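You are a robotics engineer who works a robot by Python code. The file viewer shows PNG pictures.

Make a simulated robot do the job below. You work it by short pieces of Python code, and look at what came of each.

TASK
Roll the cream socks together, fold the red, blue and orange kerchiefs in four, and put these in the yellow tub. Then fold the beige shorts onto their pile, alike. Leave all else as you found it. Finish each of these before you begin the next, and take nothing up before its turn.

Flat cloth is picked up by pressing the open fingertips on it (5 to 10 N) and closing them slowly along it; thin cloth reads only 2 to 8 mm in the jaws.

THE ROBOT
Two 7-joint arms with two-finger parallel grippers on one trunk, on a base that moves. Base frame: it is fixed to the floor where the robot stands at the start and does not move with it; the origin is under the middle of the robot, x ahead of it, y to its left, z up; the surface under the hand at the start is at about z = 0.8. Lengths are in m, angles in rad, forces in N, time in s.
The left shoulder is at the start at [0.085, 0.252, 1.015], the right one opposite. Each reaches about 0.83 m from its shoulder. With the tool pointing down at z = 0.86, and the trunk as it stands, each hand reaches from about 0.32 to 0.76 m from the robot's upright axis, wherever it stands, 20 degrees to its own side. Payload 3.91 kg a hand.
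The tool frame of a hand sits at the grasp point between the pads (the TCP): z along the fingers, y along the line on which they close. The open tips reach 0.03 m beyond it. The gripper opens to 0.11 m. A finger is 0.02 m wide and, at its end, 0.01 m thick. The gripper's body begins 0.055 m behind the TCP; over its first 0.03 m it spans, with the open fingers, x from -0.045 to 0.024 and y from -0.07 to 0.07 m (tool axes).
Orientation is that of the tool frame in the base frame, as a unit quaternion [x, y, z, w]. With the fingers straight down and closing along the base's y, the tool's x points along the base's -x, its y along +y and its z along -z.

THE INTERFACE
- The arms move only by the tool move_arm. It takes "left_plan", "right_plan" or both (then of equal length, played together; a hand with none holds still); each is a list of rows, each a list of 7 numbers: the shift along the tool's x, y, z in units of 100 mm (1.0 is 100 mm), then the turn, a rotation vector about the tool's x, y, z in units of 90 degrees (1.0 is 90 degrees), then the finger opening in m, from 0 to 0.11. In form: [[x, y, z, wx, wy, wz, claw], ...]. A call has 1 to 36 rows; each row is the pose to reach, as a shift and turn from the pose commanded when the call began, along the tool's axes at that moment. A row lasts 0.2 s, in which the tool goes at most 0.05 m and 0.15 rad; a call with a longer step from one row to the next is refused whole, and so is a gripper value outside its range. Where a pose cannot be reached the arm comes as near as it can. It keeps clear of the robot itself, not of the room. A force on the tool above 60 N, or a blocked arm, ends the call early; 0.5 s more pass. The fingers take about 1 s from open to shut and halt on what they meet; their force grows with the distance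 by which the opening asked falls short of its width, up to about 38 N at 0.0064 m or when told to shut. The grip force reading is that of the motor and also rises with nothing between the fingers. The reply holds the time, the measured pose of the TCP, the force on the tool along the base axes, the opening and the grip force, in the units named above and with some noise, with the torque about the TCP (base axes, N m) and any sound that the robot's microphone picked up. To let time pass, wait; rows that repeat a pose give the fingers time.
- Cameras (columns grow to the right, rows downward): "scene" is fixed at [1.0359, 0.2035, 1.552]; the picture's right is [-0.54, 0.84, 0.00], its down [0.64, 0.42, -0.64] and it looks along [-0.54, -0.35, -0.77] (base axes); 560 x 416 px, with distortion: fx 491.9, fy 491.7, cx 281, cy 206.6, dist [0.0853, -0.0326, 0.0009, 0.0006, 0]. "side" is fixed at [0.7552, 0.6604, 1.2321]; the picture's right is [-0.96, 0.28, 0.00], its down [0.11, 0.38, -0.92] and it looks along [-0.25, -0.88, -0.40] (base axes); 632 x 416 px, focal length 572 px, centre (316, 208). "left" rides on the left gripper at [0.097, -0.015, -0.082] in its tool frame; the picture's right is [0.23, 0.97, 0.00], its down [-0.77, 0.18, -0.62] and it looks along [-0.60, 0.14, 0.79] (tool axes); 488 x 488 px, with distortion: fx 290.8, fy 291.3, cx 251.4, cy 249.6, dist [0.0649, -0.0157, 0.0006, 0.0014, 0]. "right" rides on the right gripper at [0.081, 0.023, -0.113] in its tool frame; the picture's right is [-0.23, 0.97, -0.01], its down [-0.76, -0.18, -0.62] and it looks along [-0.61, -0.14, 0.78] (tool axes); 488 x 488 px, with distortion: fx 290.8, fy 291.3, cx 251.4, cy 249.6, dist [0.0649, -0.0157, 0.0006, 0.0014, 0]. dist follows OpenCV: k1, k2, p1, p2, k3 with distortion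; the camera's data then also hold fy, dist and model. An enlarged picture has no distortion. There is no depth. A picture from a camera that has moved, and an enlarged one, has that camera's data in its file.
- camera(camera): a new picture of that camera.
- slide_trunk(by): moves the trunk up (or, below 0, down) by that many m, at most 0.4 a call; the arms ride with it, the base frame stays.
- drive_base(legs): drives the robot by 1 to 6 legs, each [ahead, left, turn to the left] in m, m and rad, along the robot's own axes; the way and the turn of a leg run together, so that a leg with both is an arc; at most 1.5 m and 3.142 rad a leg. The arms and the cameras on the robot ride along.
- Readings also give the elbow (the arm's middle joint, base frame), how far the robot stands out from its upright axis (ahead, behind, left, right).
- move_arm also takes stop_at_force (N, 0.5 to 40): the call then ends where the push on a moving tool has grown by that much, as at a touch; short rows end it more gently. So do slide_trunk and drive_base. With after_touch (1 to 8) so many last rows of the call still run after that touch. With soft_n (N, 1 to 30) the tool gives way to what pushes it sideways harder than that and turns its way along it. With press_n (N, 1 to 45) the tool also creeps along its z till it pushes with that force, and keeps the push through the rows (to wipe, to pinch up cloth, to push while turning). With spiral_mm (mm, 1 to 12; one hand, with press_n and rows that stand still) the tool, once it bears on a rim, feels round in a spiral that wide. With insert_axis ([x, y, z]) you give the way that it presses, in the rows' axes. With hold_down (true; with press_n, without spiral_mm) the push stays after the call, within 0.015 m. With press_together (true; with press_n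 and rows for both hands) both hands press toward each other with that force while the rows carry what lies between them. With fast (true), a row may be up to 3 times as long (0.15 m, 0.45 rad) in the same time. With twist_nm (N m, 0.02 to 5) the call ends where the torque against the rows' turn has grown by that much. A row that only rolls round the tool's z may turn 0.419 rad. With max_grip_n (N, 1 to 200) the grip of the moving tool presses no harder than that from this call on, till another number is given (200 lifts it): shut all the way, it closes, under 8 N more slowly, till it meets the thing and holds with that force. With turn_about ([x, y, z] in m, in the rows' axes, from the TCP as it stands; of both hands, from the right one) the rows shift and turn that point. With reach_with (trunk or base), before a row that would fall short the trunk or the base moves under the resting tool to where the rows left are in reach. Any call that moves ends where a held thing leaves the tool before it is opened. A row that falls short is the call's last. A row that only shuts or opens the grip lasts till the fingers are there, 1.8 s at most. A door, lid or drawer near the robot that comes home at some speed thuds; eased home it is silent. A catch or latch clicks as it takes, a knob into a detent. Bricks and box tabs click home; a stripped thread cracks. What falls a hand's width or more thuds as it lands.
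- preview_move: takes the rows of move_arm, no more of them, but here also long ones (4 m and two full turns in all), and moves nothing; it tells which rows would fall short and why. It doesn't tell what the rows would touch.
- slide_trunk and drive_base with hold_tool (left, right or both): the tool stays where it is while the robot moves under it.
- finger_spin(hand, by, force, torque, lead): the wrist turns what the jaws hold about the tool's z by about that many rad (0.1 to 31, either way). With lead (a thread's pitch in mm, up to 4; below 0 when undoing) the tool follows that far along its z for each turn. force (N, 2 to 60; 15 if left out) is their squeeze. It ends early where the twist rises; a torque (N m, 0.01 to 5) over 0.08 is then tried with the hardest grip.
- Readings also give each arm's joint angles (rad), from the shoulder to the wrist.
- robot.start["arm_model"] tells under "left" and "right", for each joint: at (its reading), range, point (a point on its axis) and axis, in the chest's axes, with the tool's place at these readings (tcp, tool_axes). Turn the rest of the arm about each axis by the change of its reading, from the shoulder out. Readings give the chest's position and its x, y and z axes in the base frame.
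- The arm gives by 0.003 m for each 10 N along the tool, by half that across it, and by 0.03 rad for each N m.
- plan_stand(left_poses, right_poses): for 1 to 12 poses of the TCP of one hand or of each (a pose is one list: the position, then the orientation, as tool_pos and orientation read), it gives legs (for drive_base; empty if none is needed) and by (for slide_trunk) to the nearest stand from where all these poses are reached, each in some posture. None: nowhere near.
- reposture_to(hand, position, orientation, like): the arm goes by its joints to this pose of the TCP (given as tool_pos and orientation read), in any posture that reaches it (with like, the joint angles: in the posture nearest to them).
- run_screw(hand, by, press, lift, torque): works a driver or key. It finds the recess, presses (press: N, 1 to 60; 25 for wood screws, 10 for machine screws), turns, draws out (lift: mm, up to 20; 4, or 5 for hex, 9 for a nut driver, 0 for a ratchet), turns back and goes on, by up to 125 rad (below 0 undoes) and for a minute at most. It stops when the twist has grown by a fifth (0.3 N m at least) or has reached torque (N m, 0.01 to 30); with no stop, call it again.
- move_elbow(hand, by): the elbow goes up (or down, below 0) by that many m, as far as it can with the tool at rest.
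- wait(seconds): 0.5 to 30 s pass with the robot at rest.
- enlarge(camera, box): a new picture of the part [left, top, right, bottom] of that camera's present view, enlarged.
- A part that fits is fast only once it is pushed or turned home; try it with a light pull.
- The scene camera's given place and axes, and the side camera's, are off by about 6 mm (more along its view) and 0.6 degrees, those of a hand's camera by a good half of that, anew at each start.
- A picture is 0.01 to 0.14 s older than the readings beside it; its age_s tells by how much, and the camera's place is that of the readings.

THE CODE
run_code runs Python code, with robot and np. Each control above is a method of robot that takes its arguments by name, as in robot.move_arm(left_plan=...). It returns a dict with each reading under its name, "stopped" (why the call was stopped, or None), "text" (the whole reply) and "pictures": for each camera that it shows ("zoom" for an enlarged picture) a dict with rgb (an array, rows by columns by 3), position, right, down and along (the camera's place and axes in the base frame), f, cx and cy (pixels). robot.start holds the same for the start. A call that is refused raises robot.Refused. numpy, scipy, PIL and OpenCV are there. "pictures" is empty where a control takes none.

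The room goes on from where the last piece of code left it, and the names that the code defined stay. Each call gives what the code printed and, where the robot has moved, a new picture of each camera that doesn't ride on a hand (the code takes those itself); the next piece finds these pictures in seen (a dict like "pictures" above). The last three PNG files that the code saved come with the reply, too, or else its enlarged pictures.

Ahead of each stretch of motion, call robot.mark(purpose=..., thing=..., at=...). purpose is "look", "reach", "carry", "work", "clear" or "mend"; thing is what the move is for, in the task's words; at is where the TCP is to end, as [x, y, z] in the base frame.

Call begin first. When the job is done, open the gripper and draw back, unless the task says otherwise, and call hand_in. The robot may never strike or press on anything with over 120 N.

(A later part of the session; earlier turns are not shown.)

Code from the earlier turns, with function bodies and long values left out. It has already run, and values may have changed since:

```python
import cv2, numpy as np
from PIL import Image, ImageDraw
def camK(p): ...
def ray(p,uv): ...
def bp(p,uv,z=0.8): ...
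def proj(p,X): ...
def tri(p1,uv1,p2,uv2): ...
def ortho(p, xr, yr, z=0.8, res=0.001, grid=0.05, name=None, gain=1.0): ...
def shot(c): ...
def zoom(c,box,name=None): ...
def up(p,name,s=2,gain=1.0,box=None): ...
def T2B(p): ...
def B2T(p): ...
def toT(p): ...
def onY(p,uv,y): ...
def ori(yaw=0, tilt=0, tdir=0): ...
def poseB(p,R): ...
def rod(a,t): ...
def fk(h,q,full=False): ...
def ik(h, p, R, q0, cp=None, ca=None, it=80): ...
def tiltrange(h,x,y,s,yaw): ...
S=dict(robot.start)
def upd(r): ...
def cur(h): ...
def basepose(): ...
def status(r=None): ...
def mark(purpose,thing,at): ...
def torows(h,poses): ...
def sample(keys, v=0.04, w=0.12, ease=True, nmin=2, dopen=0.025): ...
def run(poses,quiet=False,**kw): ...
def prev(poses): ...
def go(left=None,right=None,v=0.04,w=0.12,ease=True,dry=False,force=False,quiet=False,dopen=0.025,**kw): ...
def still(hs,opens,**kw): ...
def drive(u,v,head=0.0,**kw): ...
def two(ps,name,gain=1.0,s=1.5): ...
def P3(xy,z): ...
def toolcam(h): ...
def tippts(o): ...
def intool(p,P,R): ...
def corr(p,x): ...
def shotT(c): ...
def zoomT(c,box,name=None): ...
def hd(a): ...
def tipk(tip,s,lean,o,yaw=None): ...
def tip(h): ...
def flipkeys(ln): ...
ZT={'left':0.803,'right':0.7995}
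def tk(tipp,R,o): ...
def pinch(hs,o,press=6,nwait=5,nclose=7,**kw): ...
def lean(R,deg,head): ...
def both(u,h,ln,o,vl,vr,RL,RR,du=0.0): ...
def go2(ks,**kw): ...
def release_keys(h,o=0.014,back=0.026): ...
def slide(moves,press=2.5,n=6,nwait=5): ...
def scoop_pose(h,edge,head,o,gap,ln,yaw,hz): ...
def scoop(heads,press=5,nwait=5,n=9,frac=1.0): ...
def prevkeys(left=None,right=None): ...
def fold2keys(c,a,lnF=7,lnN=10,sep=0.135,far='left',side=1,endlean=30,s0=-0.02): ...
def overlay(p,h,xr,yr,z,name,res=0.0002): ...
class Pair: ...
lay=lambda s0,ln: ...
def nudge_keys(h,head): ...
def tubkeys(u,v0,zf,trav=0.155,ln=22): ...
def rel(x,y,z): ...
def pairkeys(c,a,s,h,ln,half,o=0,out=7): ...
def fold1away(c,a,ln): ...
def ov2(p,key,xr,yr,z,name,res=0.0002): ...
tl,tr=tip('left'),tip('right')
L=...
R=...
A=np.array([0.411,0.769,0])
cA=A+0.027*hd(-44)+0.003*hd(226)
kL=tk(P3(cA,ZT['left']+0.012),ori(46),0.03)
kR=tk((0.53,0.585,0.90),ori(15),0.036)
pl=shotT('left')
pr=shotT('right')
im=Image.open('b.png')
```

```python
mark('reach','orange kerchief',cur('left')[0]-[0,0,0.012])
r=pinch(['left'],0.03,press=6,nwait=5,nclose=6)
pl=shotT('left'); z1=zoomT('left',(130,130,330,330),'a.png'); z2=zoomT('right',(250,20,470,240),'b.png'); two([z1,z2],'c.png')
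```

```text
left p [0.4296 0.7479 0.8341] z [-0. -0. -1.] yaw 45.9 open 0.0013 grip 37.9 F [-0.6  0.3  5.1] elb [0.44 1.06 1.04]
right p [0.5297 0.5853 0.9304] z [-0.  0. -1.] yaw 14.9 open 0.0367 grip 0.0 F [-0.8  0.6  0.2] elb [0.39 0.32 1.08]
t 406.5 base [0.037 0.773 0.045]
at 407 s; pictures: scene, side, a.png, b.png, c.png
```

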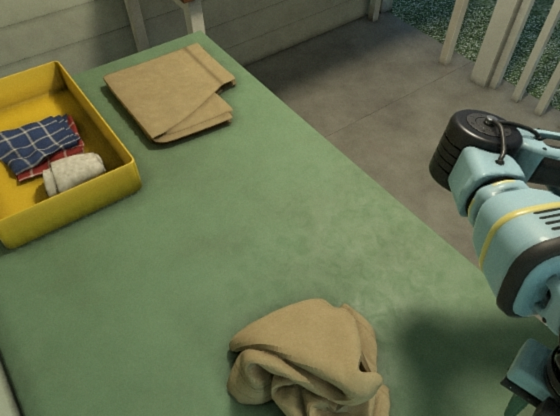

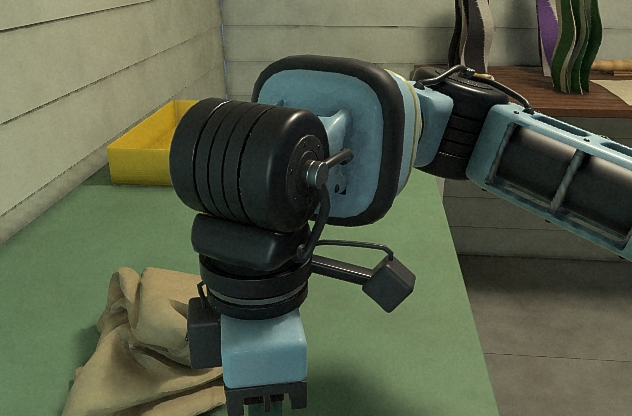

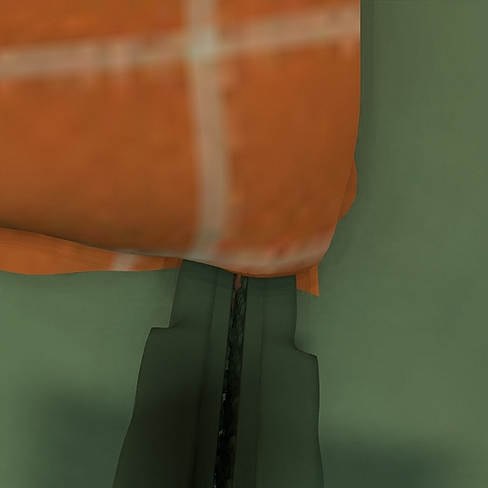

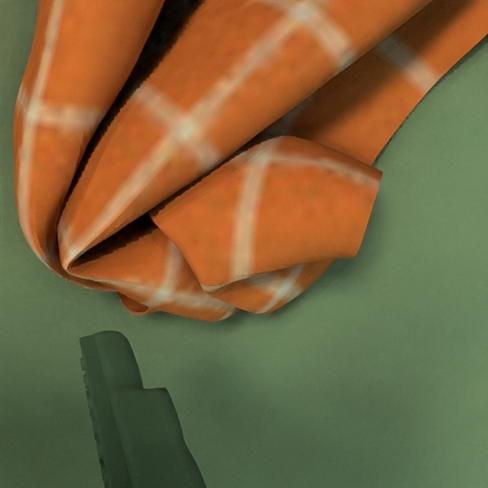

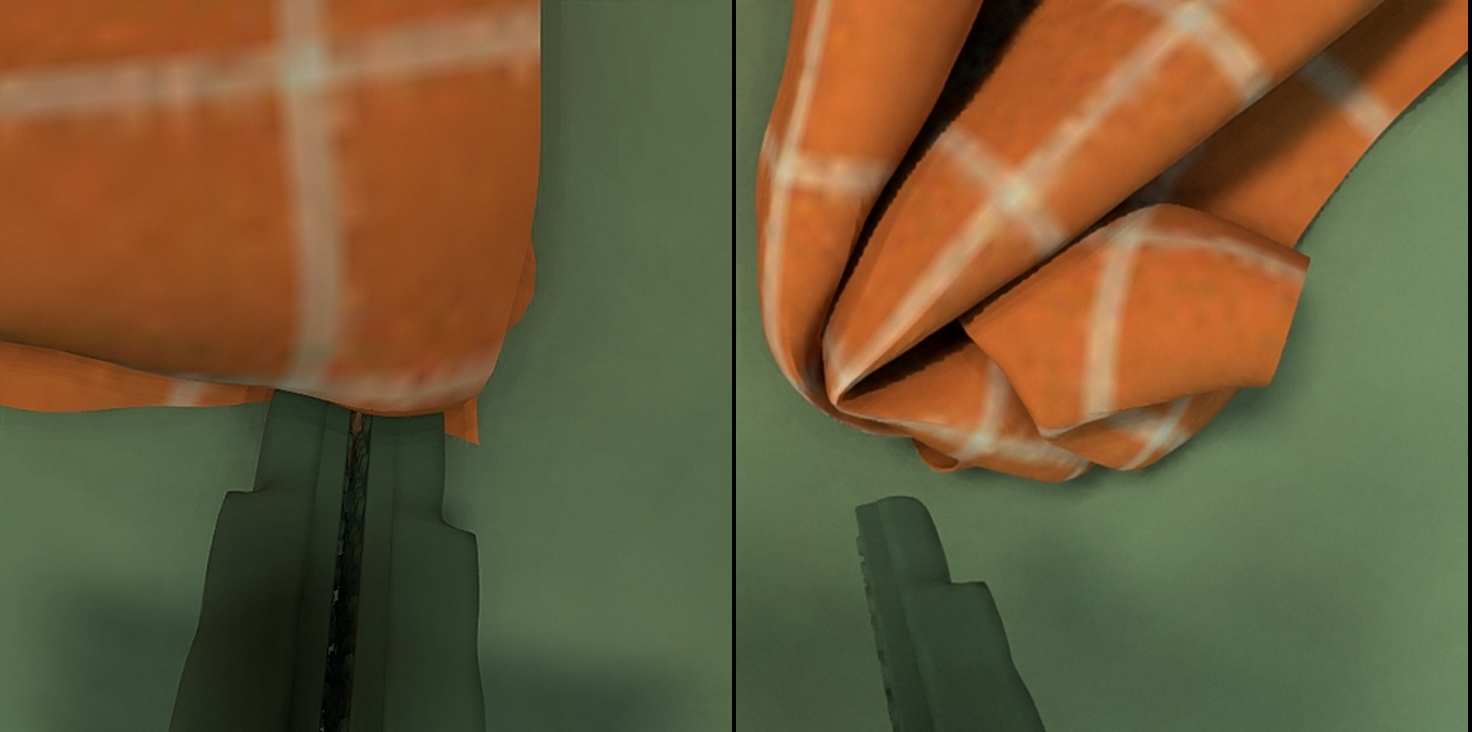

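```python
t=tip('left')
ks=[tk(t+[0.008,0.02,0.025],ori(42),0),tk(t+[0.04,0.09,0.065],ori(25),0),tk((0.51,0.905,0.885),ori(5),0)]
mark('work','orange kerchief',ks[-1][0])
go(left=ks,v=0.025)
pl=shotT('left'); pr=shotT('right'); two([pl,pr],'c.png')
ortho(pr,(0.40,0.66),(0.56,0.92),z=0.81,res=0.0004,grid=0.02,name='a.png',gain=1.3)
```

```text
10 rows; preview: every row is in reach
left p [0.5089 0.906  0.9126] z [ 0.01 -0.   -1.  ] yaw 5.5 open 0.0013 grip 37.7 F [-0.5 -0.2  0.3] elb [0.4  1.19 1.06]
right p [0.5299 0.5853 0.9302] z [-0.  0. -1.] yaw 14.9 open 0.0367 grip 0.1 F [-0.4  0.4  0.2] elb [0.39 0.32 1.08]
t 408.9 base [0.037 0.773 0.045]
at 409 s; pictures: scene, side, c.png, a.png
```

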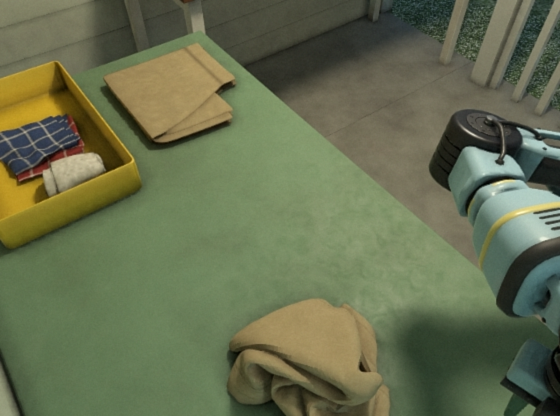

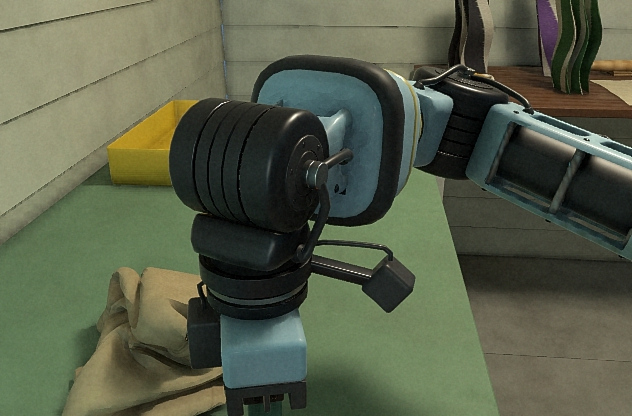

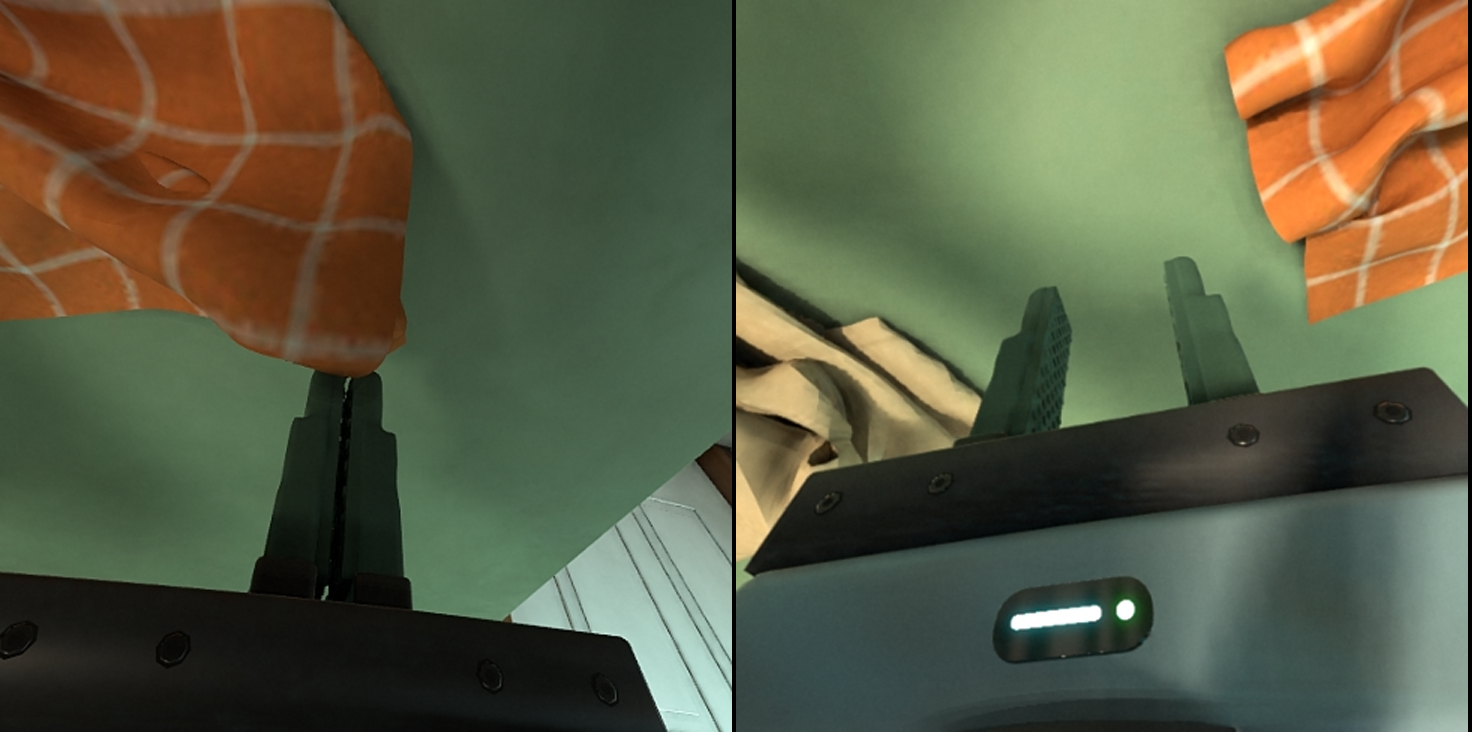

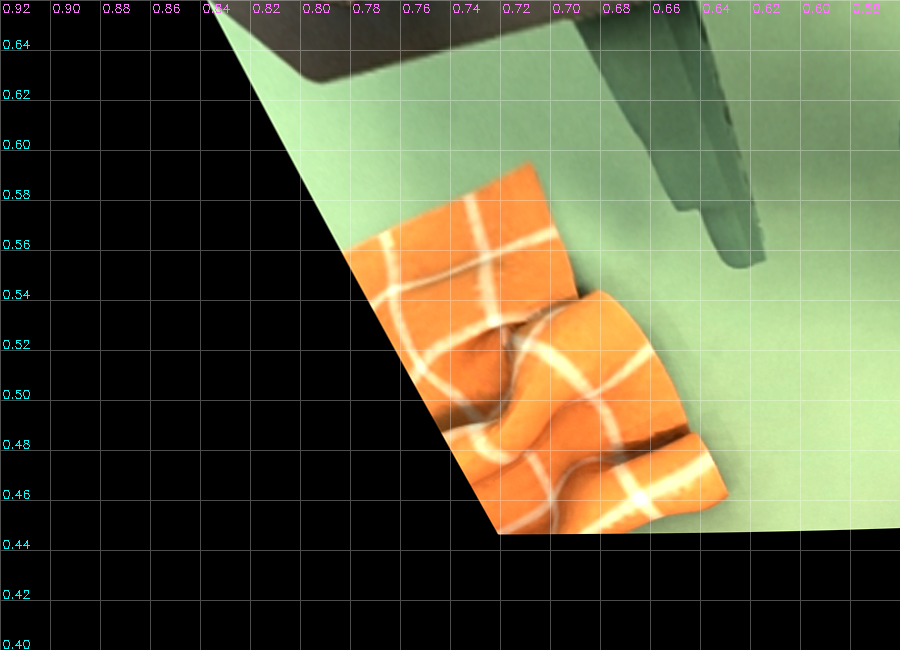

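```python
B=bp(pr,np.array([[(1310-736)/1.5,323/1.5],[(1467-736)/1.5,272/1.5]]),0.801); print(B.round(4))
hB=np.degrees(np.arctan2(B[1,1]-B[0,1],B[1,0]-B[0,0])); print(hB)
cB=P3(B[0],0)+0.028*hd(hB)+0.008*hd(hB+90)
kR=tk(P3(cB,ZT['right']+0.010),ori(hB-90),0.03)
mark('reach','orange kerchief',kR[0])
go(right=[tk(P3(cB-0.02*hd(70),0.853),ori(hB-91),0.031),kR],v=[0.035,0.02])
pr=shotT('right'); overlay(pr,'right',(0.53,0.63),(0.68,0.80),0.801,'a.png')
```

```text
[[0.6004 0.7135 0.801 ]
 [0.5643 0.7917 0.801 ]]
114.79645688518406
9 rows; preview: every row is in reach
left p [0.509  0.906  0.9129] z [ 0.01  0.   -1.  ] yaw 5.7 open 0.0013 grip 37.8 F [-0.3 -0.1  0.4] elb [0.4  1.19 1.06]
right p [0.5815 0.7361 0.8392] z [ 0.01 -0.   -1.  ] yaw 25.1 open 0.0307 grip 0.0 F [-1.4  0.6  1.1] elb [0.46 0.45 1.04]
t 411.2 base [0.037 0.773 0.045]
at 411 s; pictures: scene, side, a.png
```

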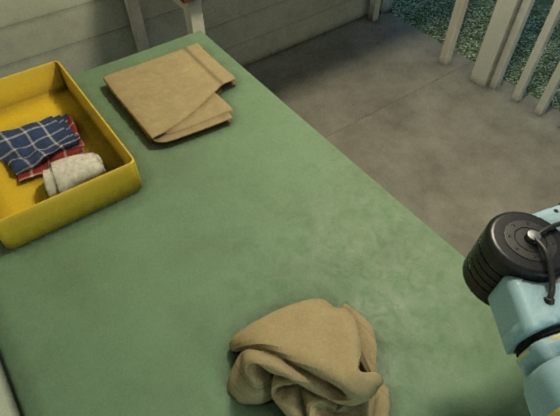

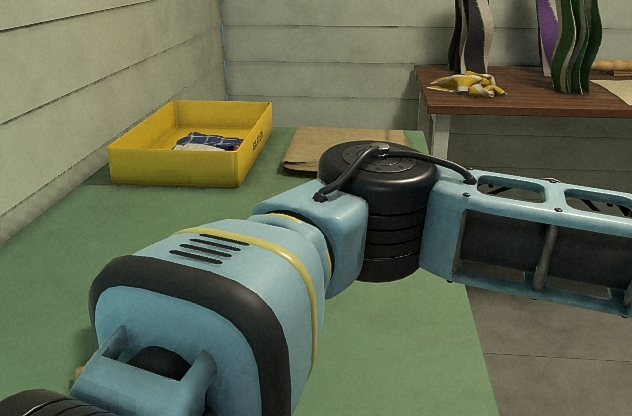

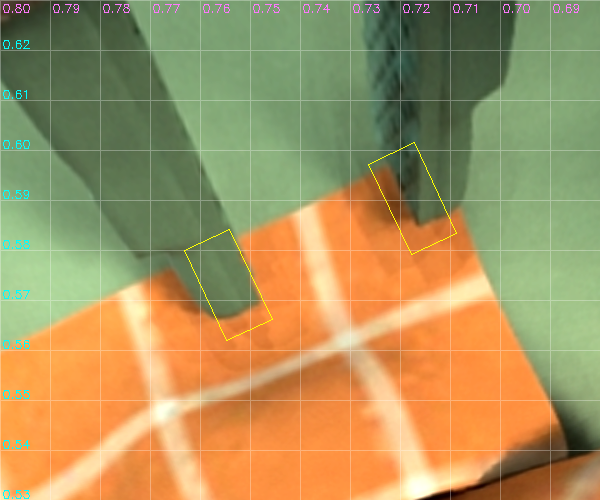

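```python
mark('reach','orange kerchief',cur('right')[0]-[0,0,0.01])
r=pinch(['right'],0.03,press=6,nwait=4,nclose=6)
assert S['right_opening']>0.0005
tl,tr=tip('left'),tip('right'); print(np.linalg.norm(tl-tr))
hv=0.106
L=[tk((0.505,0.91,0.91),ori(8),0),tk((0.49,0.905,1.0),ori(6),0),tk((0.455,0.795+hv,1.125),ori(3),0)]
R=[tk((0.565,0.725,0.86),ori(20),0),tk((0.52,0.70,1.0),ori(9),0),tk((0.465,0.795-hv,1.125),ori(3),0)]
mark('work','orange kerchief',R[-1][0])
go(left=L,right=R,v=[0.025,0.035,0.035])
pl=shotT('left'); pr=shotT('right'); two([pl,pr],'c.png')
```

```text
left p [0.5085 0.9061 0.9131] z [ 0.01  0.   -1.  ] yaw 5.7 open 0.0013 grip 38.5 F [-0.3 -0.2  0.5] elb [0.4  1.19 1.06]
right p [0.5822 0.737  0.8293] z [ 0.01 -0.   -1.  ] yaw 25.2 open 0.0 grip 27.1 F [-2.6  0.7  6.6] elb [0.46 0.45 1.03]
t 414.2 base [0.037 0.773 0.045]
Traceback (most recent call last):
  File "code121", line 3, in <module>
    assert S['right_opening']>0.0005
           ^^^^^^^^^^^^^^^^^^^^^^^^^
AssertionError
at 414 s; pictures: scene, side
```

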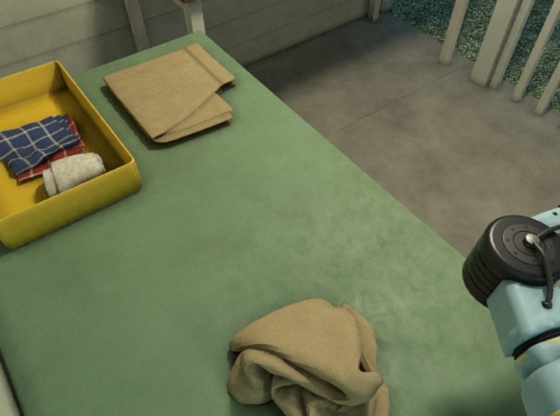

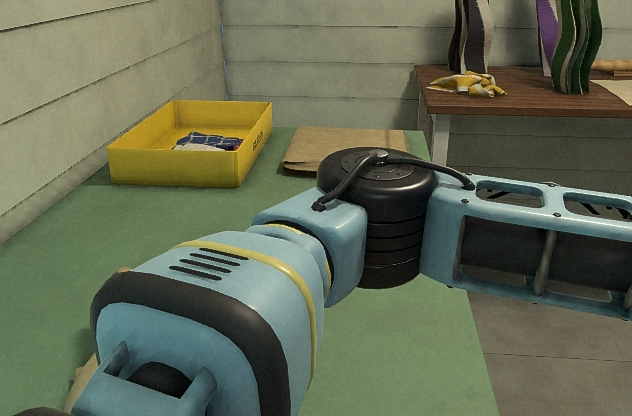

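```python
pr=shotT('right'); z2=zoomT('right',(170,110,330,270),'b.png'); two([pr,z2],'c.png')
```

```text
at 414 s; pictures: b.png, c.png
```

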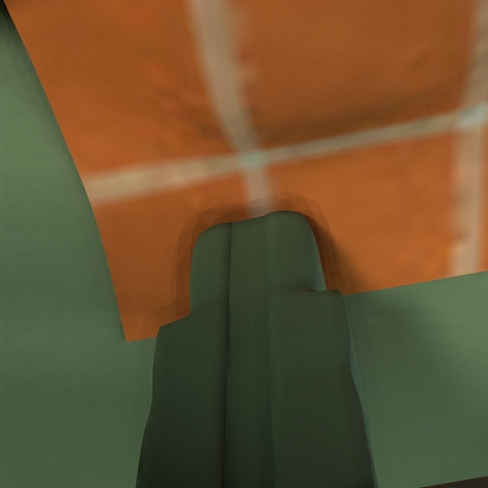

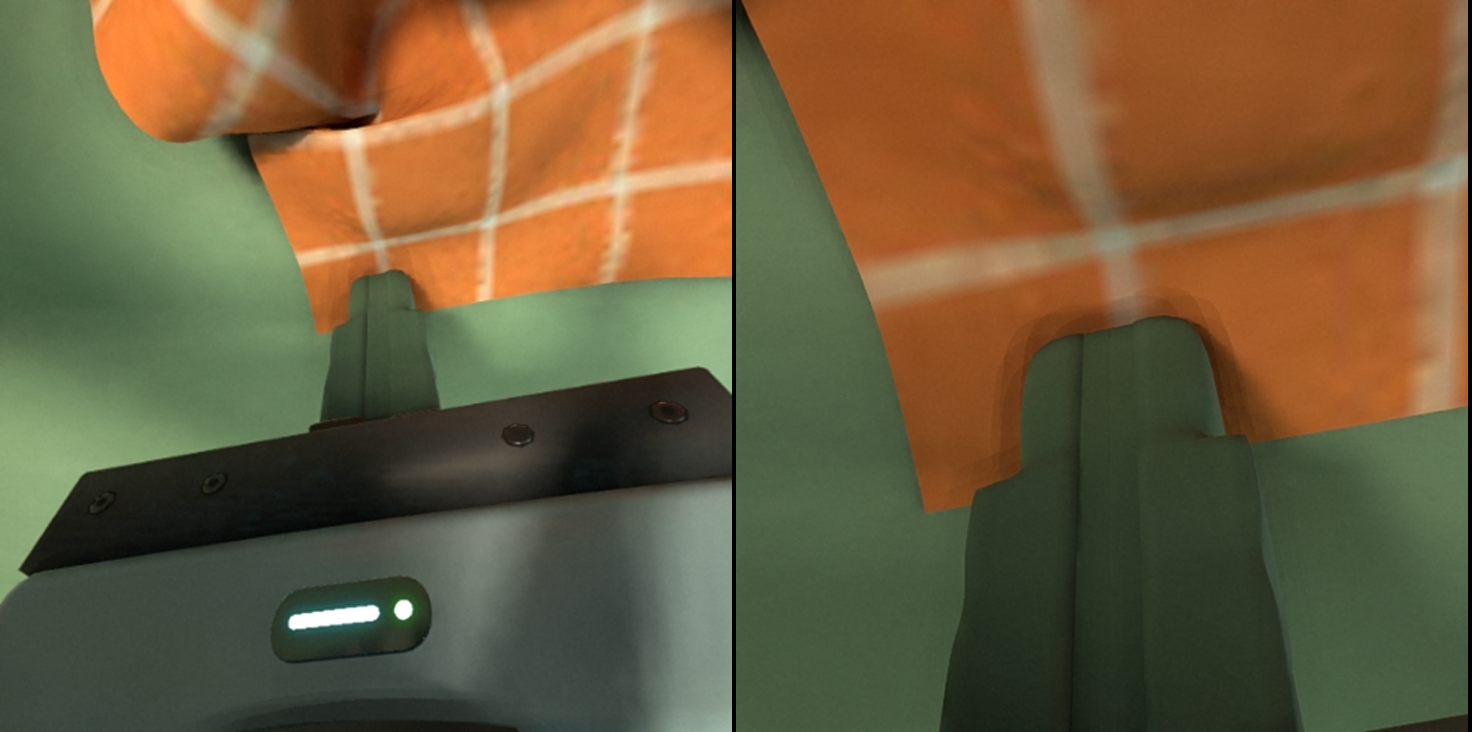

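```python
cB=P3(B[0],0)+0.0345*hd(hB)+0.007*hd(hB+90)
t=tip('right')
ks=[tk(t+[0,0,0.008],ori(hB-90),0.008),tk(P3(cB,ZT['right']+0.008),ori(hB-90),0.044)]
mark('mend','orange kerchief',ks[-1][0]-[0,0,0.008])
go(right=ks,v=0.012)
r=pinch(['right'],0.044,press=6,nwait=5,nclose=9)
pr=shotT('right'); z2=zoomT('right',(170,110,330,270),'b.png'); two([pr,z2],'c.png')
```

```text
4 rows; preview: every row is in reach
left p [0.509  0.9061 0.9129] z [ 0.01  0.   -1.  ] yaw 5.7 open 0.0013 grip 37.4 F [-0.4 -0.1  0.5] elb [0.4  1.19 1.06]
right p [0.5801 0.741  0.8352] z [ 0.  0. -1.] yaw 24.8 open 0.0442 grip 0.0 F [-1.2  0.6  1.1] elb [0.46 0.46 1.03]
t 415.3 base [0.037 0.773 0.045]
left p [0.5088 0.906  0.9131] z [ 0.01  0.   -1.  ] yaw 5.7 open 0.0013 grip 37.5 F [-0.4  0.2  0.4] elb [0.4  1.19 1.06]
right p [0.581  0.7421 0.8292] z [-0.  0. -1.] yaw 24.8 open 0.002 grip 37.6 F [-1.1 -0.3  7.3] elb [0.46 0.46 1.03]
t 420.3 base [0.037 0.773 0.045]
at 420 s; pictures: scene, side, b.png, c.png
```

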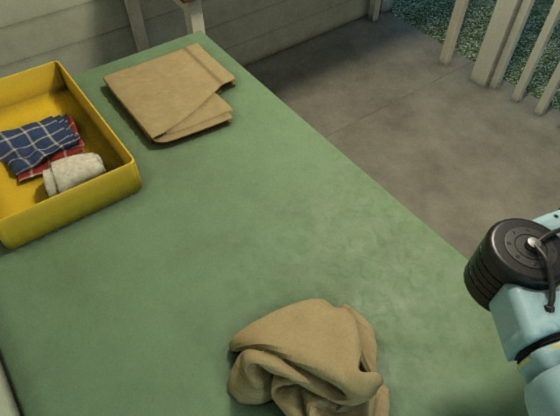

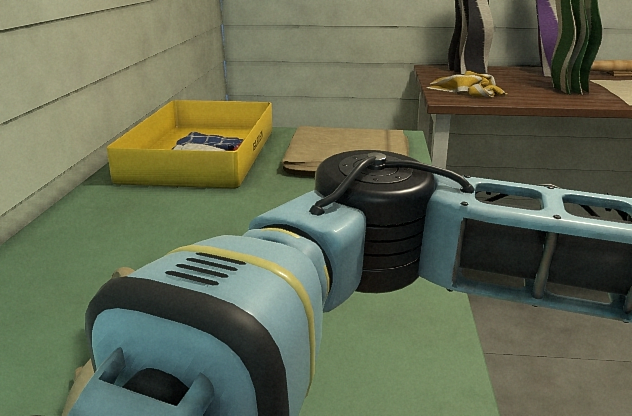

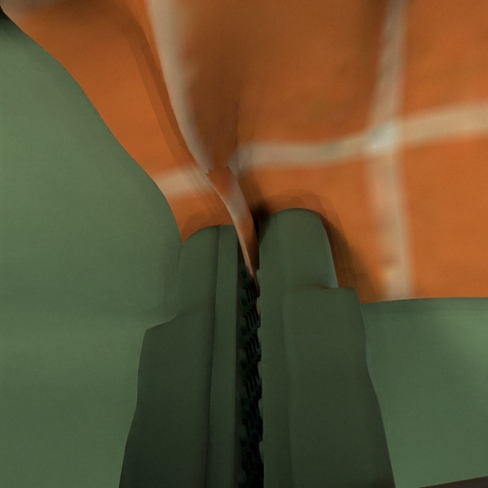

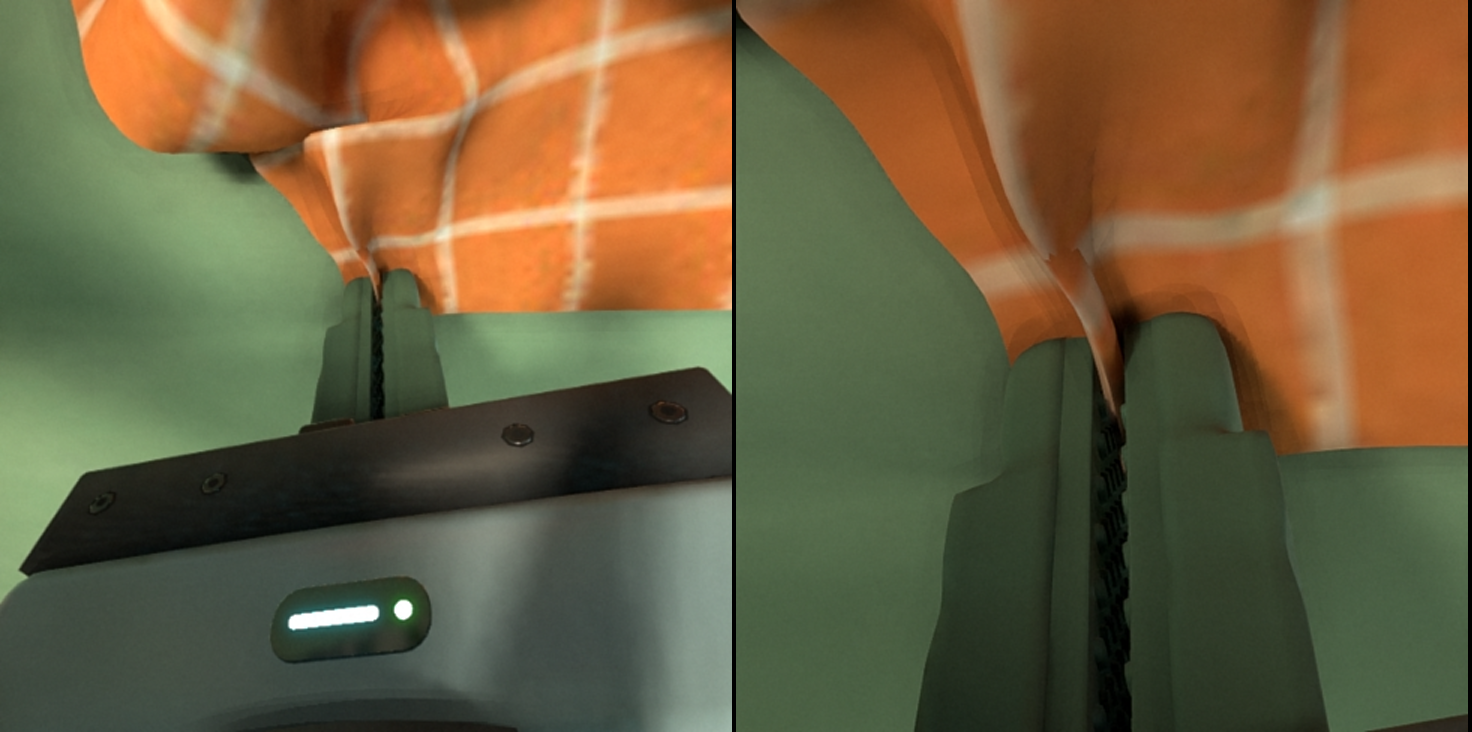

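```python
tl,tr=tip('left'),tip('right'); print(np.linalg.norm(tl-tr))
hv=0.101
L=[tk((0.505,0.91,0.91),ori(8),0),tk((0.49,0.905,1.0),ori(6),0),tk((0.455,0.795+hv,1.125),ori(3),0)]
R=[tk((0.565,0.732,0.86),ori(20),0),tk((0.52,0.708,1.0),ori(9),0),tk((0.465,0.795-hv,1.125),ori(3),0)]
mark('work','orange kerchief',R[-1][0])
go(left=L,right=R,v=[0.025,0.035,0.035])
pl=shotT('left'); pr=shotT('right'); two([pl,pr],'c.png')
```

```text
0.19774262134925907
13 rows; preview: left hand would fall short: row 12, 13 (row 12: the arm would meet the robot's body; short by 0.024 m and 0.0 rad; the last pose is in reach with the trunk moved by 0.05 m; with reach_with the robot looks for a place from which the rows are in reach)
Traceback (most recent call last):
  File "code124", line 6, in <module>
    go(left=L,right=R,v=[0.025,0.035,0.035])
    ~~^^^^^^^^^^^^^^^^^^^^^^^^^^^^^^^^^^^^^^
  File "code8", line 67, in go
    if not ok and not force: raise RuntimeError('would fall short')
                             ^^^^^^^^^^^^^^^^^^^^^^^^^^^^^^^^^^^^^^
RuntimeError: would fall short
at 420 s; pictures: scene, side
```

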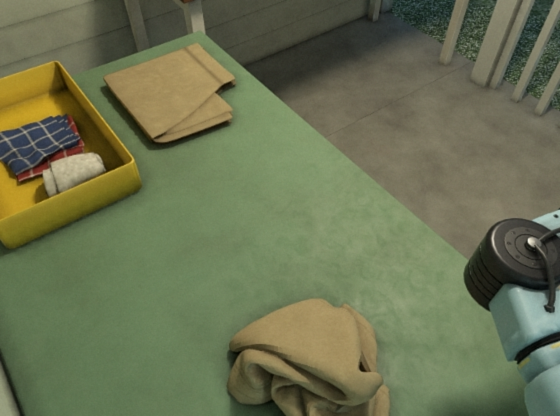

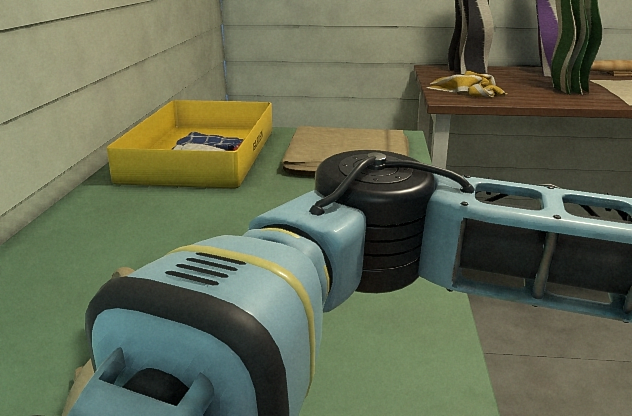

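```python
vc=0.795
def HK(u,z,ln,hv=0.101,o=0,yaw=3): 
    c_=np.array([u,vc+(u-0.46)*np.tan(np.radians(yaw)),z]); e=hd(yaw+90)
    return (tk(c_+hv*e+[0,0,0.002],ori(yaw,ln,yaw),o),tk(c_-hv*e,ori(yaw,ln,yaw),o))
for u0,ln in ((0.45,20),(0.47,20),(0.47,30),(0.50,25)):
    top=HK(u0,1.115,ln)
    L=[tk((0.505,0.91,0.91),ori(8,3,0),0),tk((0.495,0.905,1.0),ori(6,ln/2,0),0),top[0]]
    R=[tk((0.565,0.732,0.86),ori(20,3,0),0),tk((0.525,0.708,1.0),ori(9,ln/2,0),0),top[1]]
    lay=[HK(u0+0.05,1.04,ln),HK(u0+0.16,0.92,15),HK(u0+0.28,0.81,12)]
    ok=go(left=L+[k[0] for k in lay],right=R+[k[1] for k in lay],dry=True); print(u0,ln,ok)
    if ok: break
```

```text
23 rows; preview: left hand would fall short: row 9, 10, 11, 12 (row 9: the arm would meet the robot's body; short by 0.028 m and 0.035 rad; another posture of the arm reaches the last pose; with reach_with the robot looks for a place from which the rows are in reach)
right hand would fall short: row 9, 10, 11, 12 (row 9: the arm would meet the robot's body; short by 0.016 m and 0.017 rad; another posture of the arm reaches the last pose; with reach_with the robot looks for a place from which the rows are in reach)
0.45 20 False
23 rows; preview: left hand would fall short: row 9, 10, 11 (row 9: the arm would meet the robot's body; short by 0.016 m and 0.017 rad; another posture of the arm reaches the last pose; with reach_with the robot looks for a place from which the rows are in reach)
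right hand would fall short: row 10, 11 (row 10: the arm would meet the robot's body; short by 0.02 m and 0.052 rad; another posture of the arm reaches the last pose; with reach_with the robot looks for a place from which the rows are in reach)
0.47 20 False
23 rows; preview: left hand would fall short: row 8, 9, 10, 11, 12 (row 8: the arm would meet the robot's body; short by 0.005 m and 0.017 rad; another posture of the arm reaches the last pose; with reach_with the robot looks for a place from which the rows are in reach)
right hand would fall short: row 9, 10, 11 (row 9: the arm would meet the robot's body; short by 0.027 m and 0.052 rad; another posture of the arm reaches the last pose; with reach_with the robot looks for a place from which the rows are in reach)
0.47 30 False
22 rows; preview: left hand would fall short: row 9, 10 (row 9: the arm would meet the robot's body; short by 0.02 m and 0.035 rad; another posture of the arm reaches the last pose; with reach_with the robot looks for a place from which the rows are in reach)
0.5 25 False
at 420 s; pictures: scene, side
```

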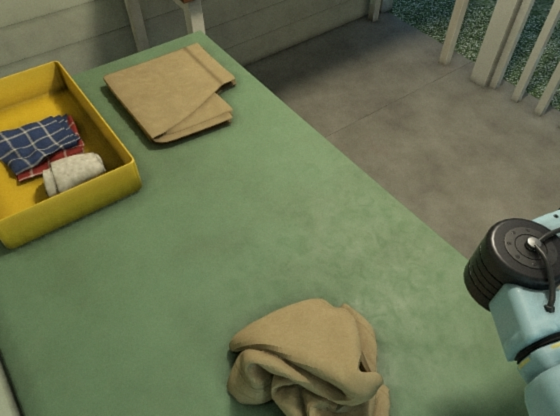

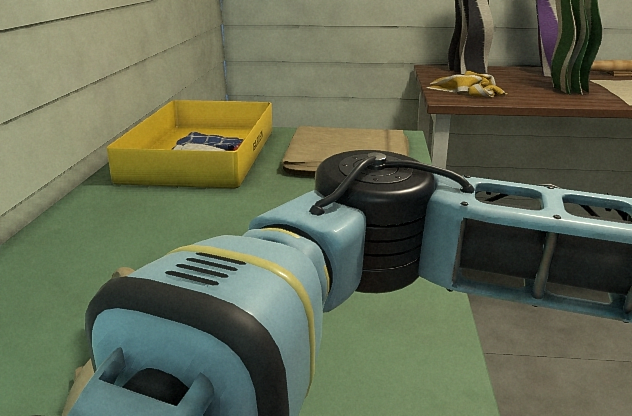

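```python
def HK(u,z,ln,hv=0.101,o=0,yaw=3,out=0): 
    c_=np.array([u,vc+(u-0.46)*np.tan(np.radians(yaw)),z]); e=hd(yaw+90)
    return (tk(c_+hv*e+[0,0,0.002],lean(ori(yaw,out,yaw-90),ln,yaw),o),tk(c_-hv*e,lean(ori(yaw,out,yaw+90),ln,yaw),o))
for u0,ln,out in ((0.46,0,15),(0.47,-10,10),(0.48,0,15),(0.50,0,10),(0.52,0,0)):
    top=HK(u0,1.115,ln,out=out)
    L=[tk((0.505,0.91,0.91),ori(8),0),tk((0.495,0.905,1.0),ori(6,out/2,-90),0),top[0]]
    R=[tk((0.565,0.732,0.86),ori(20),0),tk((0.525,0.708,1.0),ori(9,out/2,90),0),top[1]]
    lay=[HK(u0+0.05,1.04,0,out=out),HK(u0+0.16,0.92,8,out=out/2),HK(u0+0.28,0.81,12)]
    ok=go(left=L+[k[0] for k in lay],right=R+[k[1] for k in lay],dry=True); print(u0,ln,out,ok)
    if ok: break
```

```text
22 rows; preview: every row is in reach
0.46 0 15 True
at 420 s; pictures: scene, side
```

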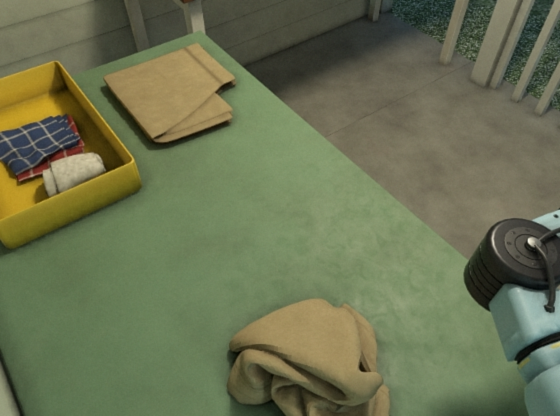

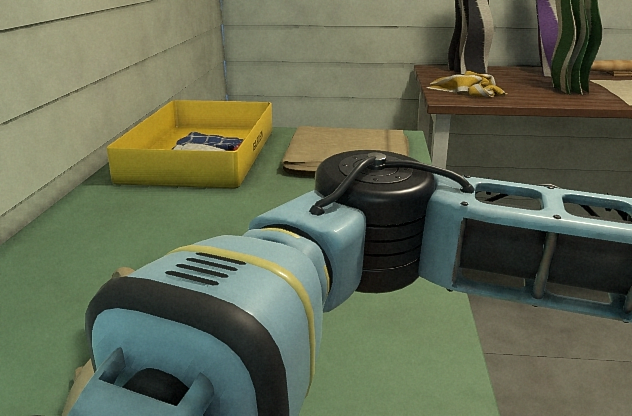

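```python
mark('work','orange kerchief',R[-1][0])
go(left=L,right=R,v=[0.025,0.035,0.035])
pl=shotT('left'); pr=shotT('right'); two([pl,pr],'c.png')
```

```text
12 rows; preview: every row is in reach
left p [0.4554 0.904  1.1462] z [ 0.01 -0.26 -0.97] yaw 2.6 open 0.0013 grip 38.0 F [-0.7  0.4  0.5] elb [0.36 1.19 1.16]
right p [0.4666 0.6866 1.1418] z [-0.02  0.26 -0.97] yaw 3.0 open 0.002 grip 37.8 F [ 0.3  0.8 -0.6] elb [0.4  0.38 1.17]
t 423.2 base [0.037 0.773 0.045]
at 424 s; pictures: scene, side, c.png
```

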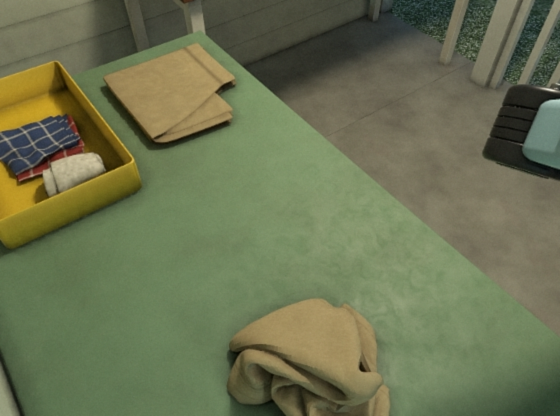

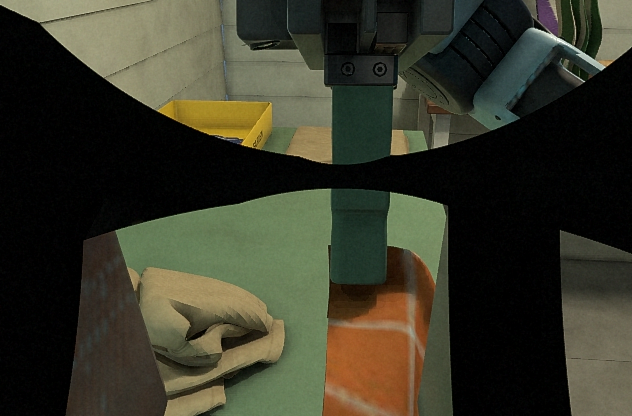

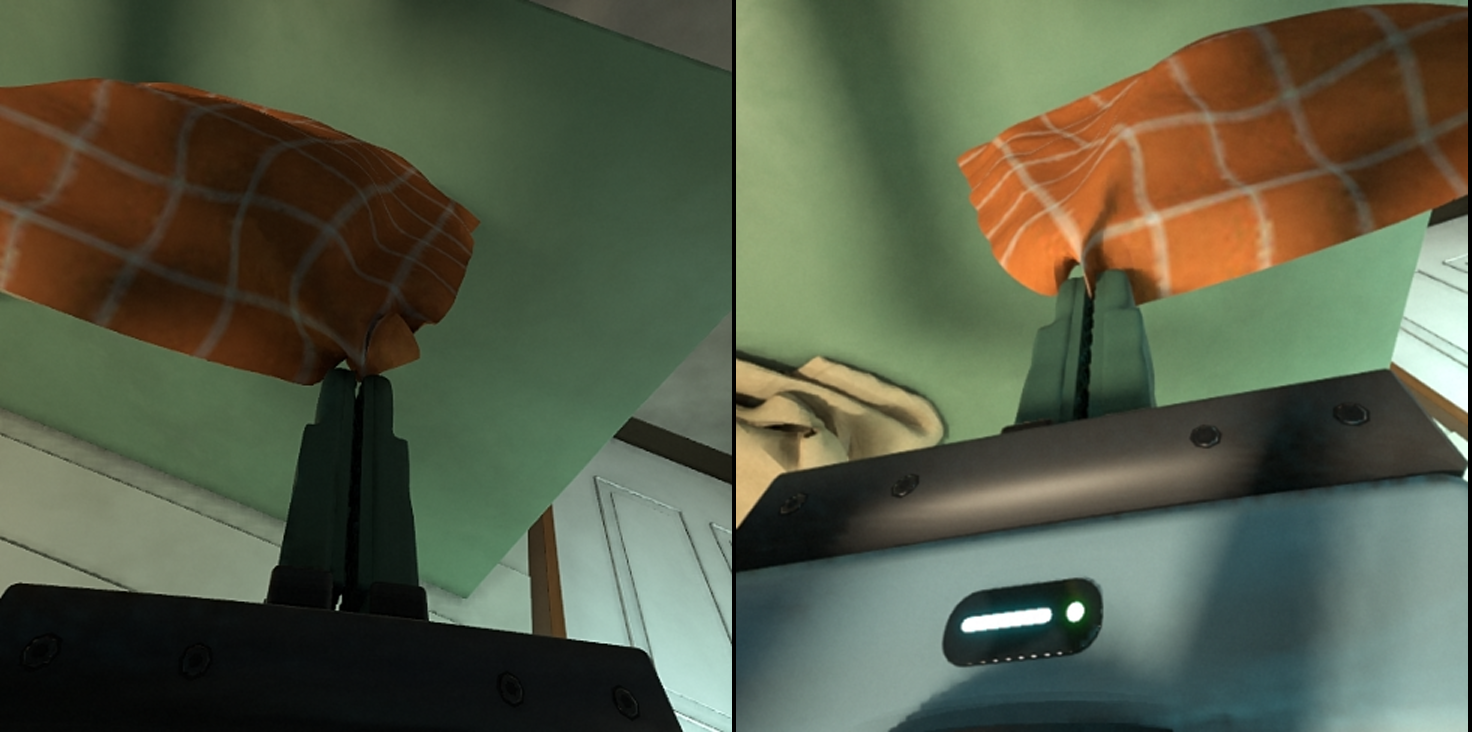

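```python
lay=[HK(0.464,1.085,0,out=15),HK(0.495,1.05,0,out=14),HK(0.565,0.975,3,out=11),HK(0.655,0.885,7,out=7),HK(0.745,0.812,10,out=3)]
mark('work','orange kerchief',lay[-1][1][0])
go2(lay,v=[0.02,0.022,0.026,0.028,0.026])
pl=shotT('left'); pr=shotT('right'); two([pl,pr],'c.png')
```

```text
18 rows; preview: every row is in reach
left p [0.7343 0.9123 0.8433] z [ 0.17 -0.04 -0.98] yaw 2.3 open 0.0013 grip 37.9 F [-0.5 -0.5  0.5] elb [0.44 1.08 1.02]
right p [0.7453 0.706  0.8418] z [ 0.18  0.06 -0.98] yaw 3.4 open 0.002 grip 38.0 F [-0.4  1.5 -0.5] elb [0.47 0.51 1.03]
t 429.4 base [0.037 0.773 0.045]
at 430 s; pictures: scene, side, c.png
```

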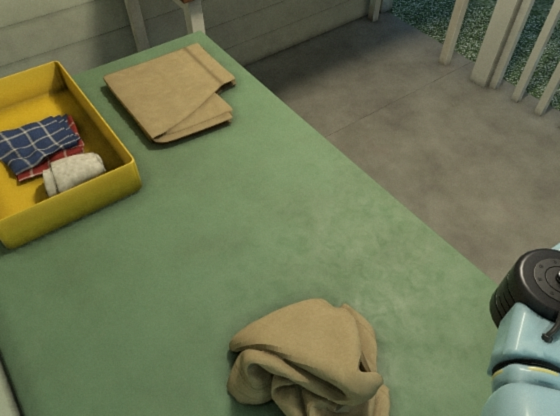

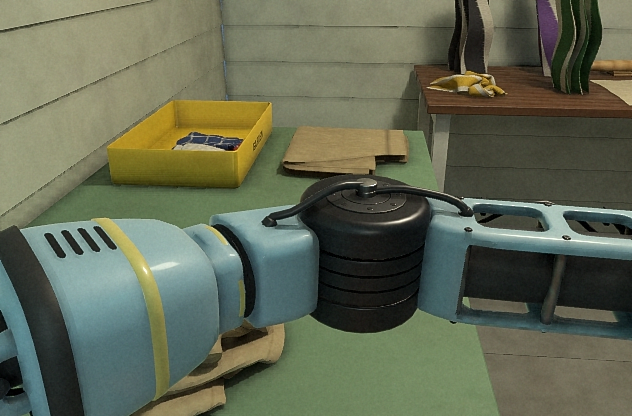

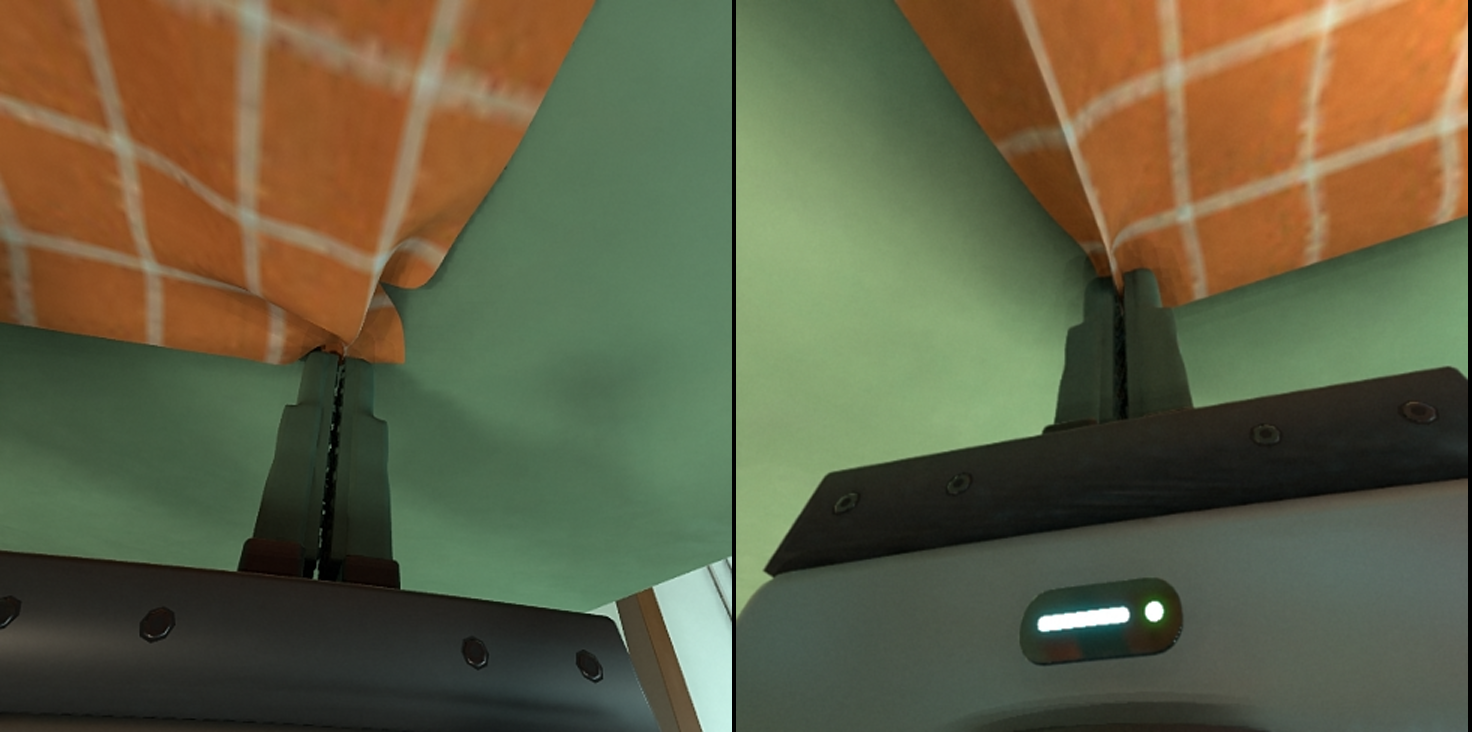

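```python
tl,tr=tip('left'),tip('right'); Rl,Rr=cur('left')[1],cur('right')[1]
e=hd(93); cm=np.array([0.603,0.803,0])
L=[tk(tl+0.016*e+[0,0,-0.005],Rl,0.034),tk(tl+0.02*e+[-0.004,0,0.025],Rl,0.038),tk(P3(cm+0.06*hd(3)+0.135*e,0.875),ori(48,5,-60),0.038),tk(P3(cm+0.128*e,0.875),ori(93,7,-87),0.038)]
R=[tk(tr-0.018*e+[0,0,-0.005],Rr,0.04),tk(tr-0.022*e+[-0.004,0,0.025],Rr,0.042),tk(P3(cm+0.06*hd(3)-0.135*e,0.875),ori(-42,5,60),0.04),tk(P3(cm-0.128*e,0.875),ori(-87,7,93),0.038)]
mark('reach','orange kerchief',R[-1][0])
go(left=L,right=R,v=[0.012,0.025,0.035,0.035],w=0.14,dopen=0.015)
pl=shotT('left'); pr=shotT('right'); two([pl,pr],'c.png')
def both(pl,pr,ur,vr,z,name,res=0.0005,grid=0.02,gain=1.3,vsplit=None):
    a_=ortho(pl,ur,vr,z=z,res=res,grid=grid,name=name,gain=gain); A_=np.array(Image.open(name))
    b_=ortho(pr,ur,vr,z=z,res=res,grid=grid,name=name,gain=gain); B_=np.array(Image.open(name))
    vs=np.arange(vr[1],vr[0],-res)[:A_.shape[1]]; vsplit=np.mean(vr) if vsplit is None else vsplit
    m=((vs>vsplit)[None,:]&(a_.sum(2)>0))|(b_.sum(2)==0)
    Image.fromarray(np.where(m[...,None],A_,B_)).save(name)
both(pl,pr,(0.42,0.80),(0.61,1.0),0.802,'a.png')
```

```text
17 rows; preview: every row is in reach
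left p [0.5963 0.9343 0.9052] z [ 0.01 -0.12 -0.99] yaw -266.9 open 0.0377 grip 0.1 F [-0.5  0.  -0.2] elb [0.4  1.19 1.05]
right p [0.6106 0.672  0.9054] z [-0.01  0.12 -0.99] yaw -87.2 open 0.038 grip 0.1 F [ 4.6  0.2 -3.4] elb [0.44 0.4  1.06]
t 433.5 base [0.037 0.773 0.045]
at 433 s; pictures: scene, side, c.png, a.png
```

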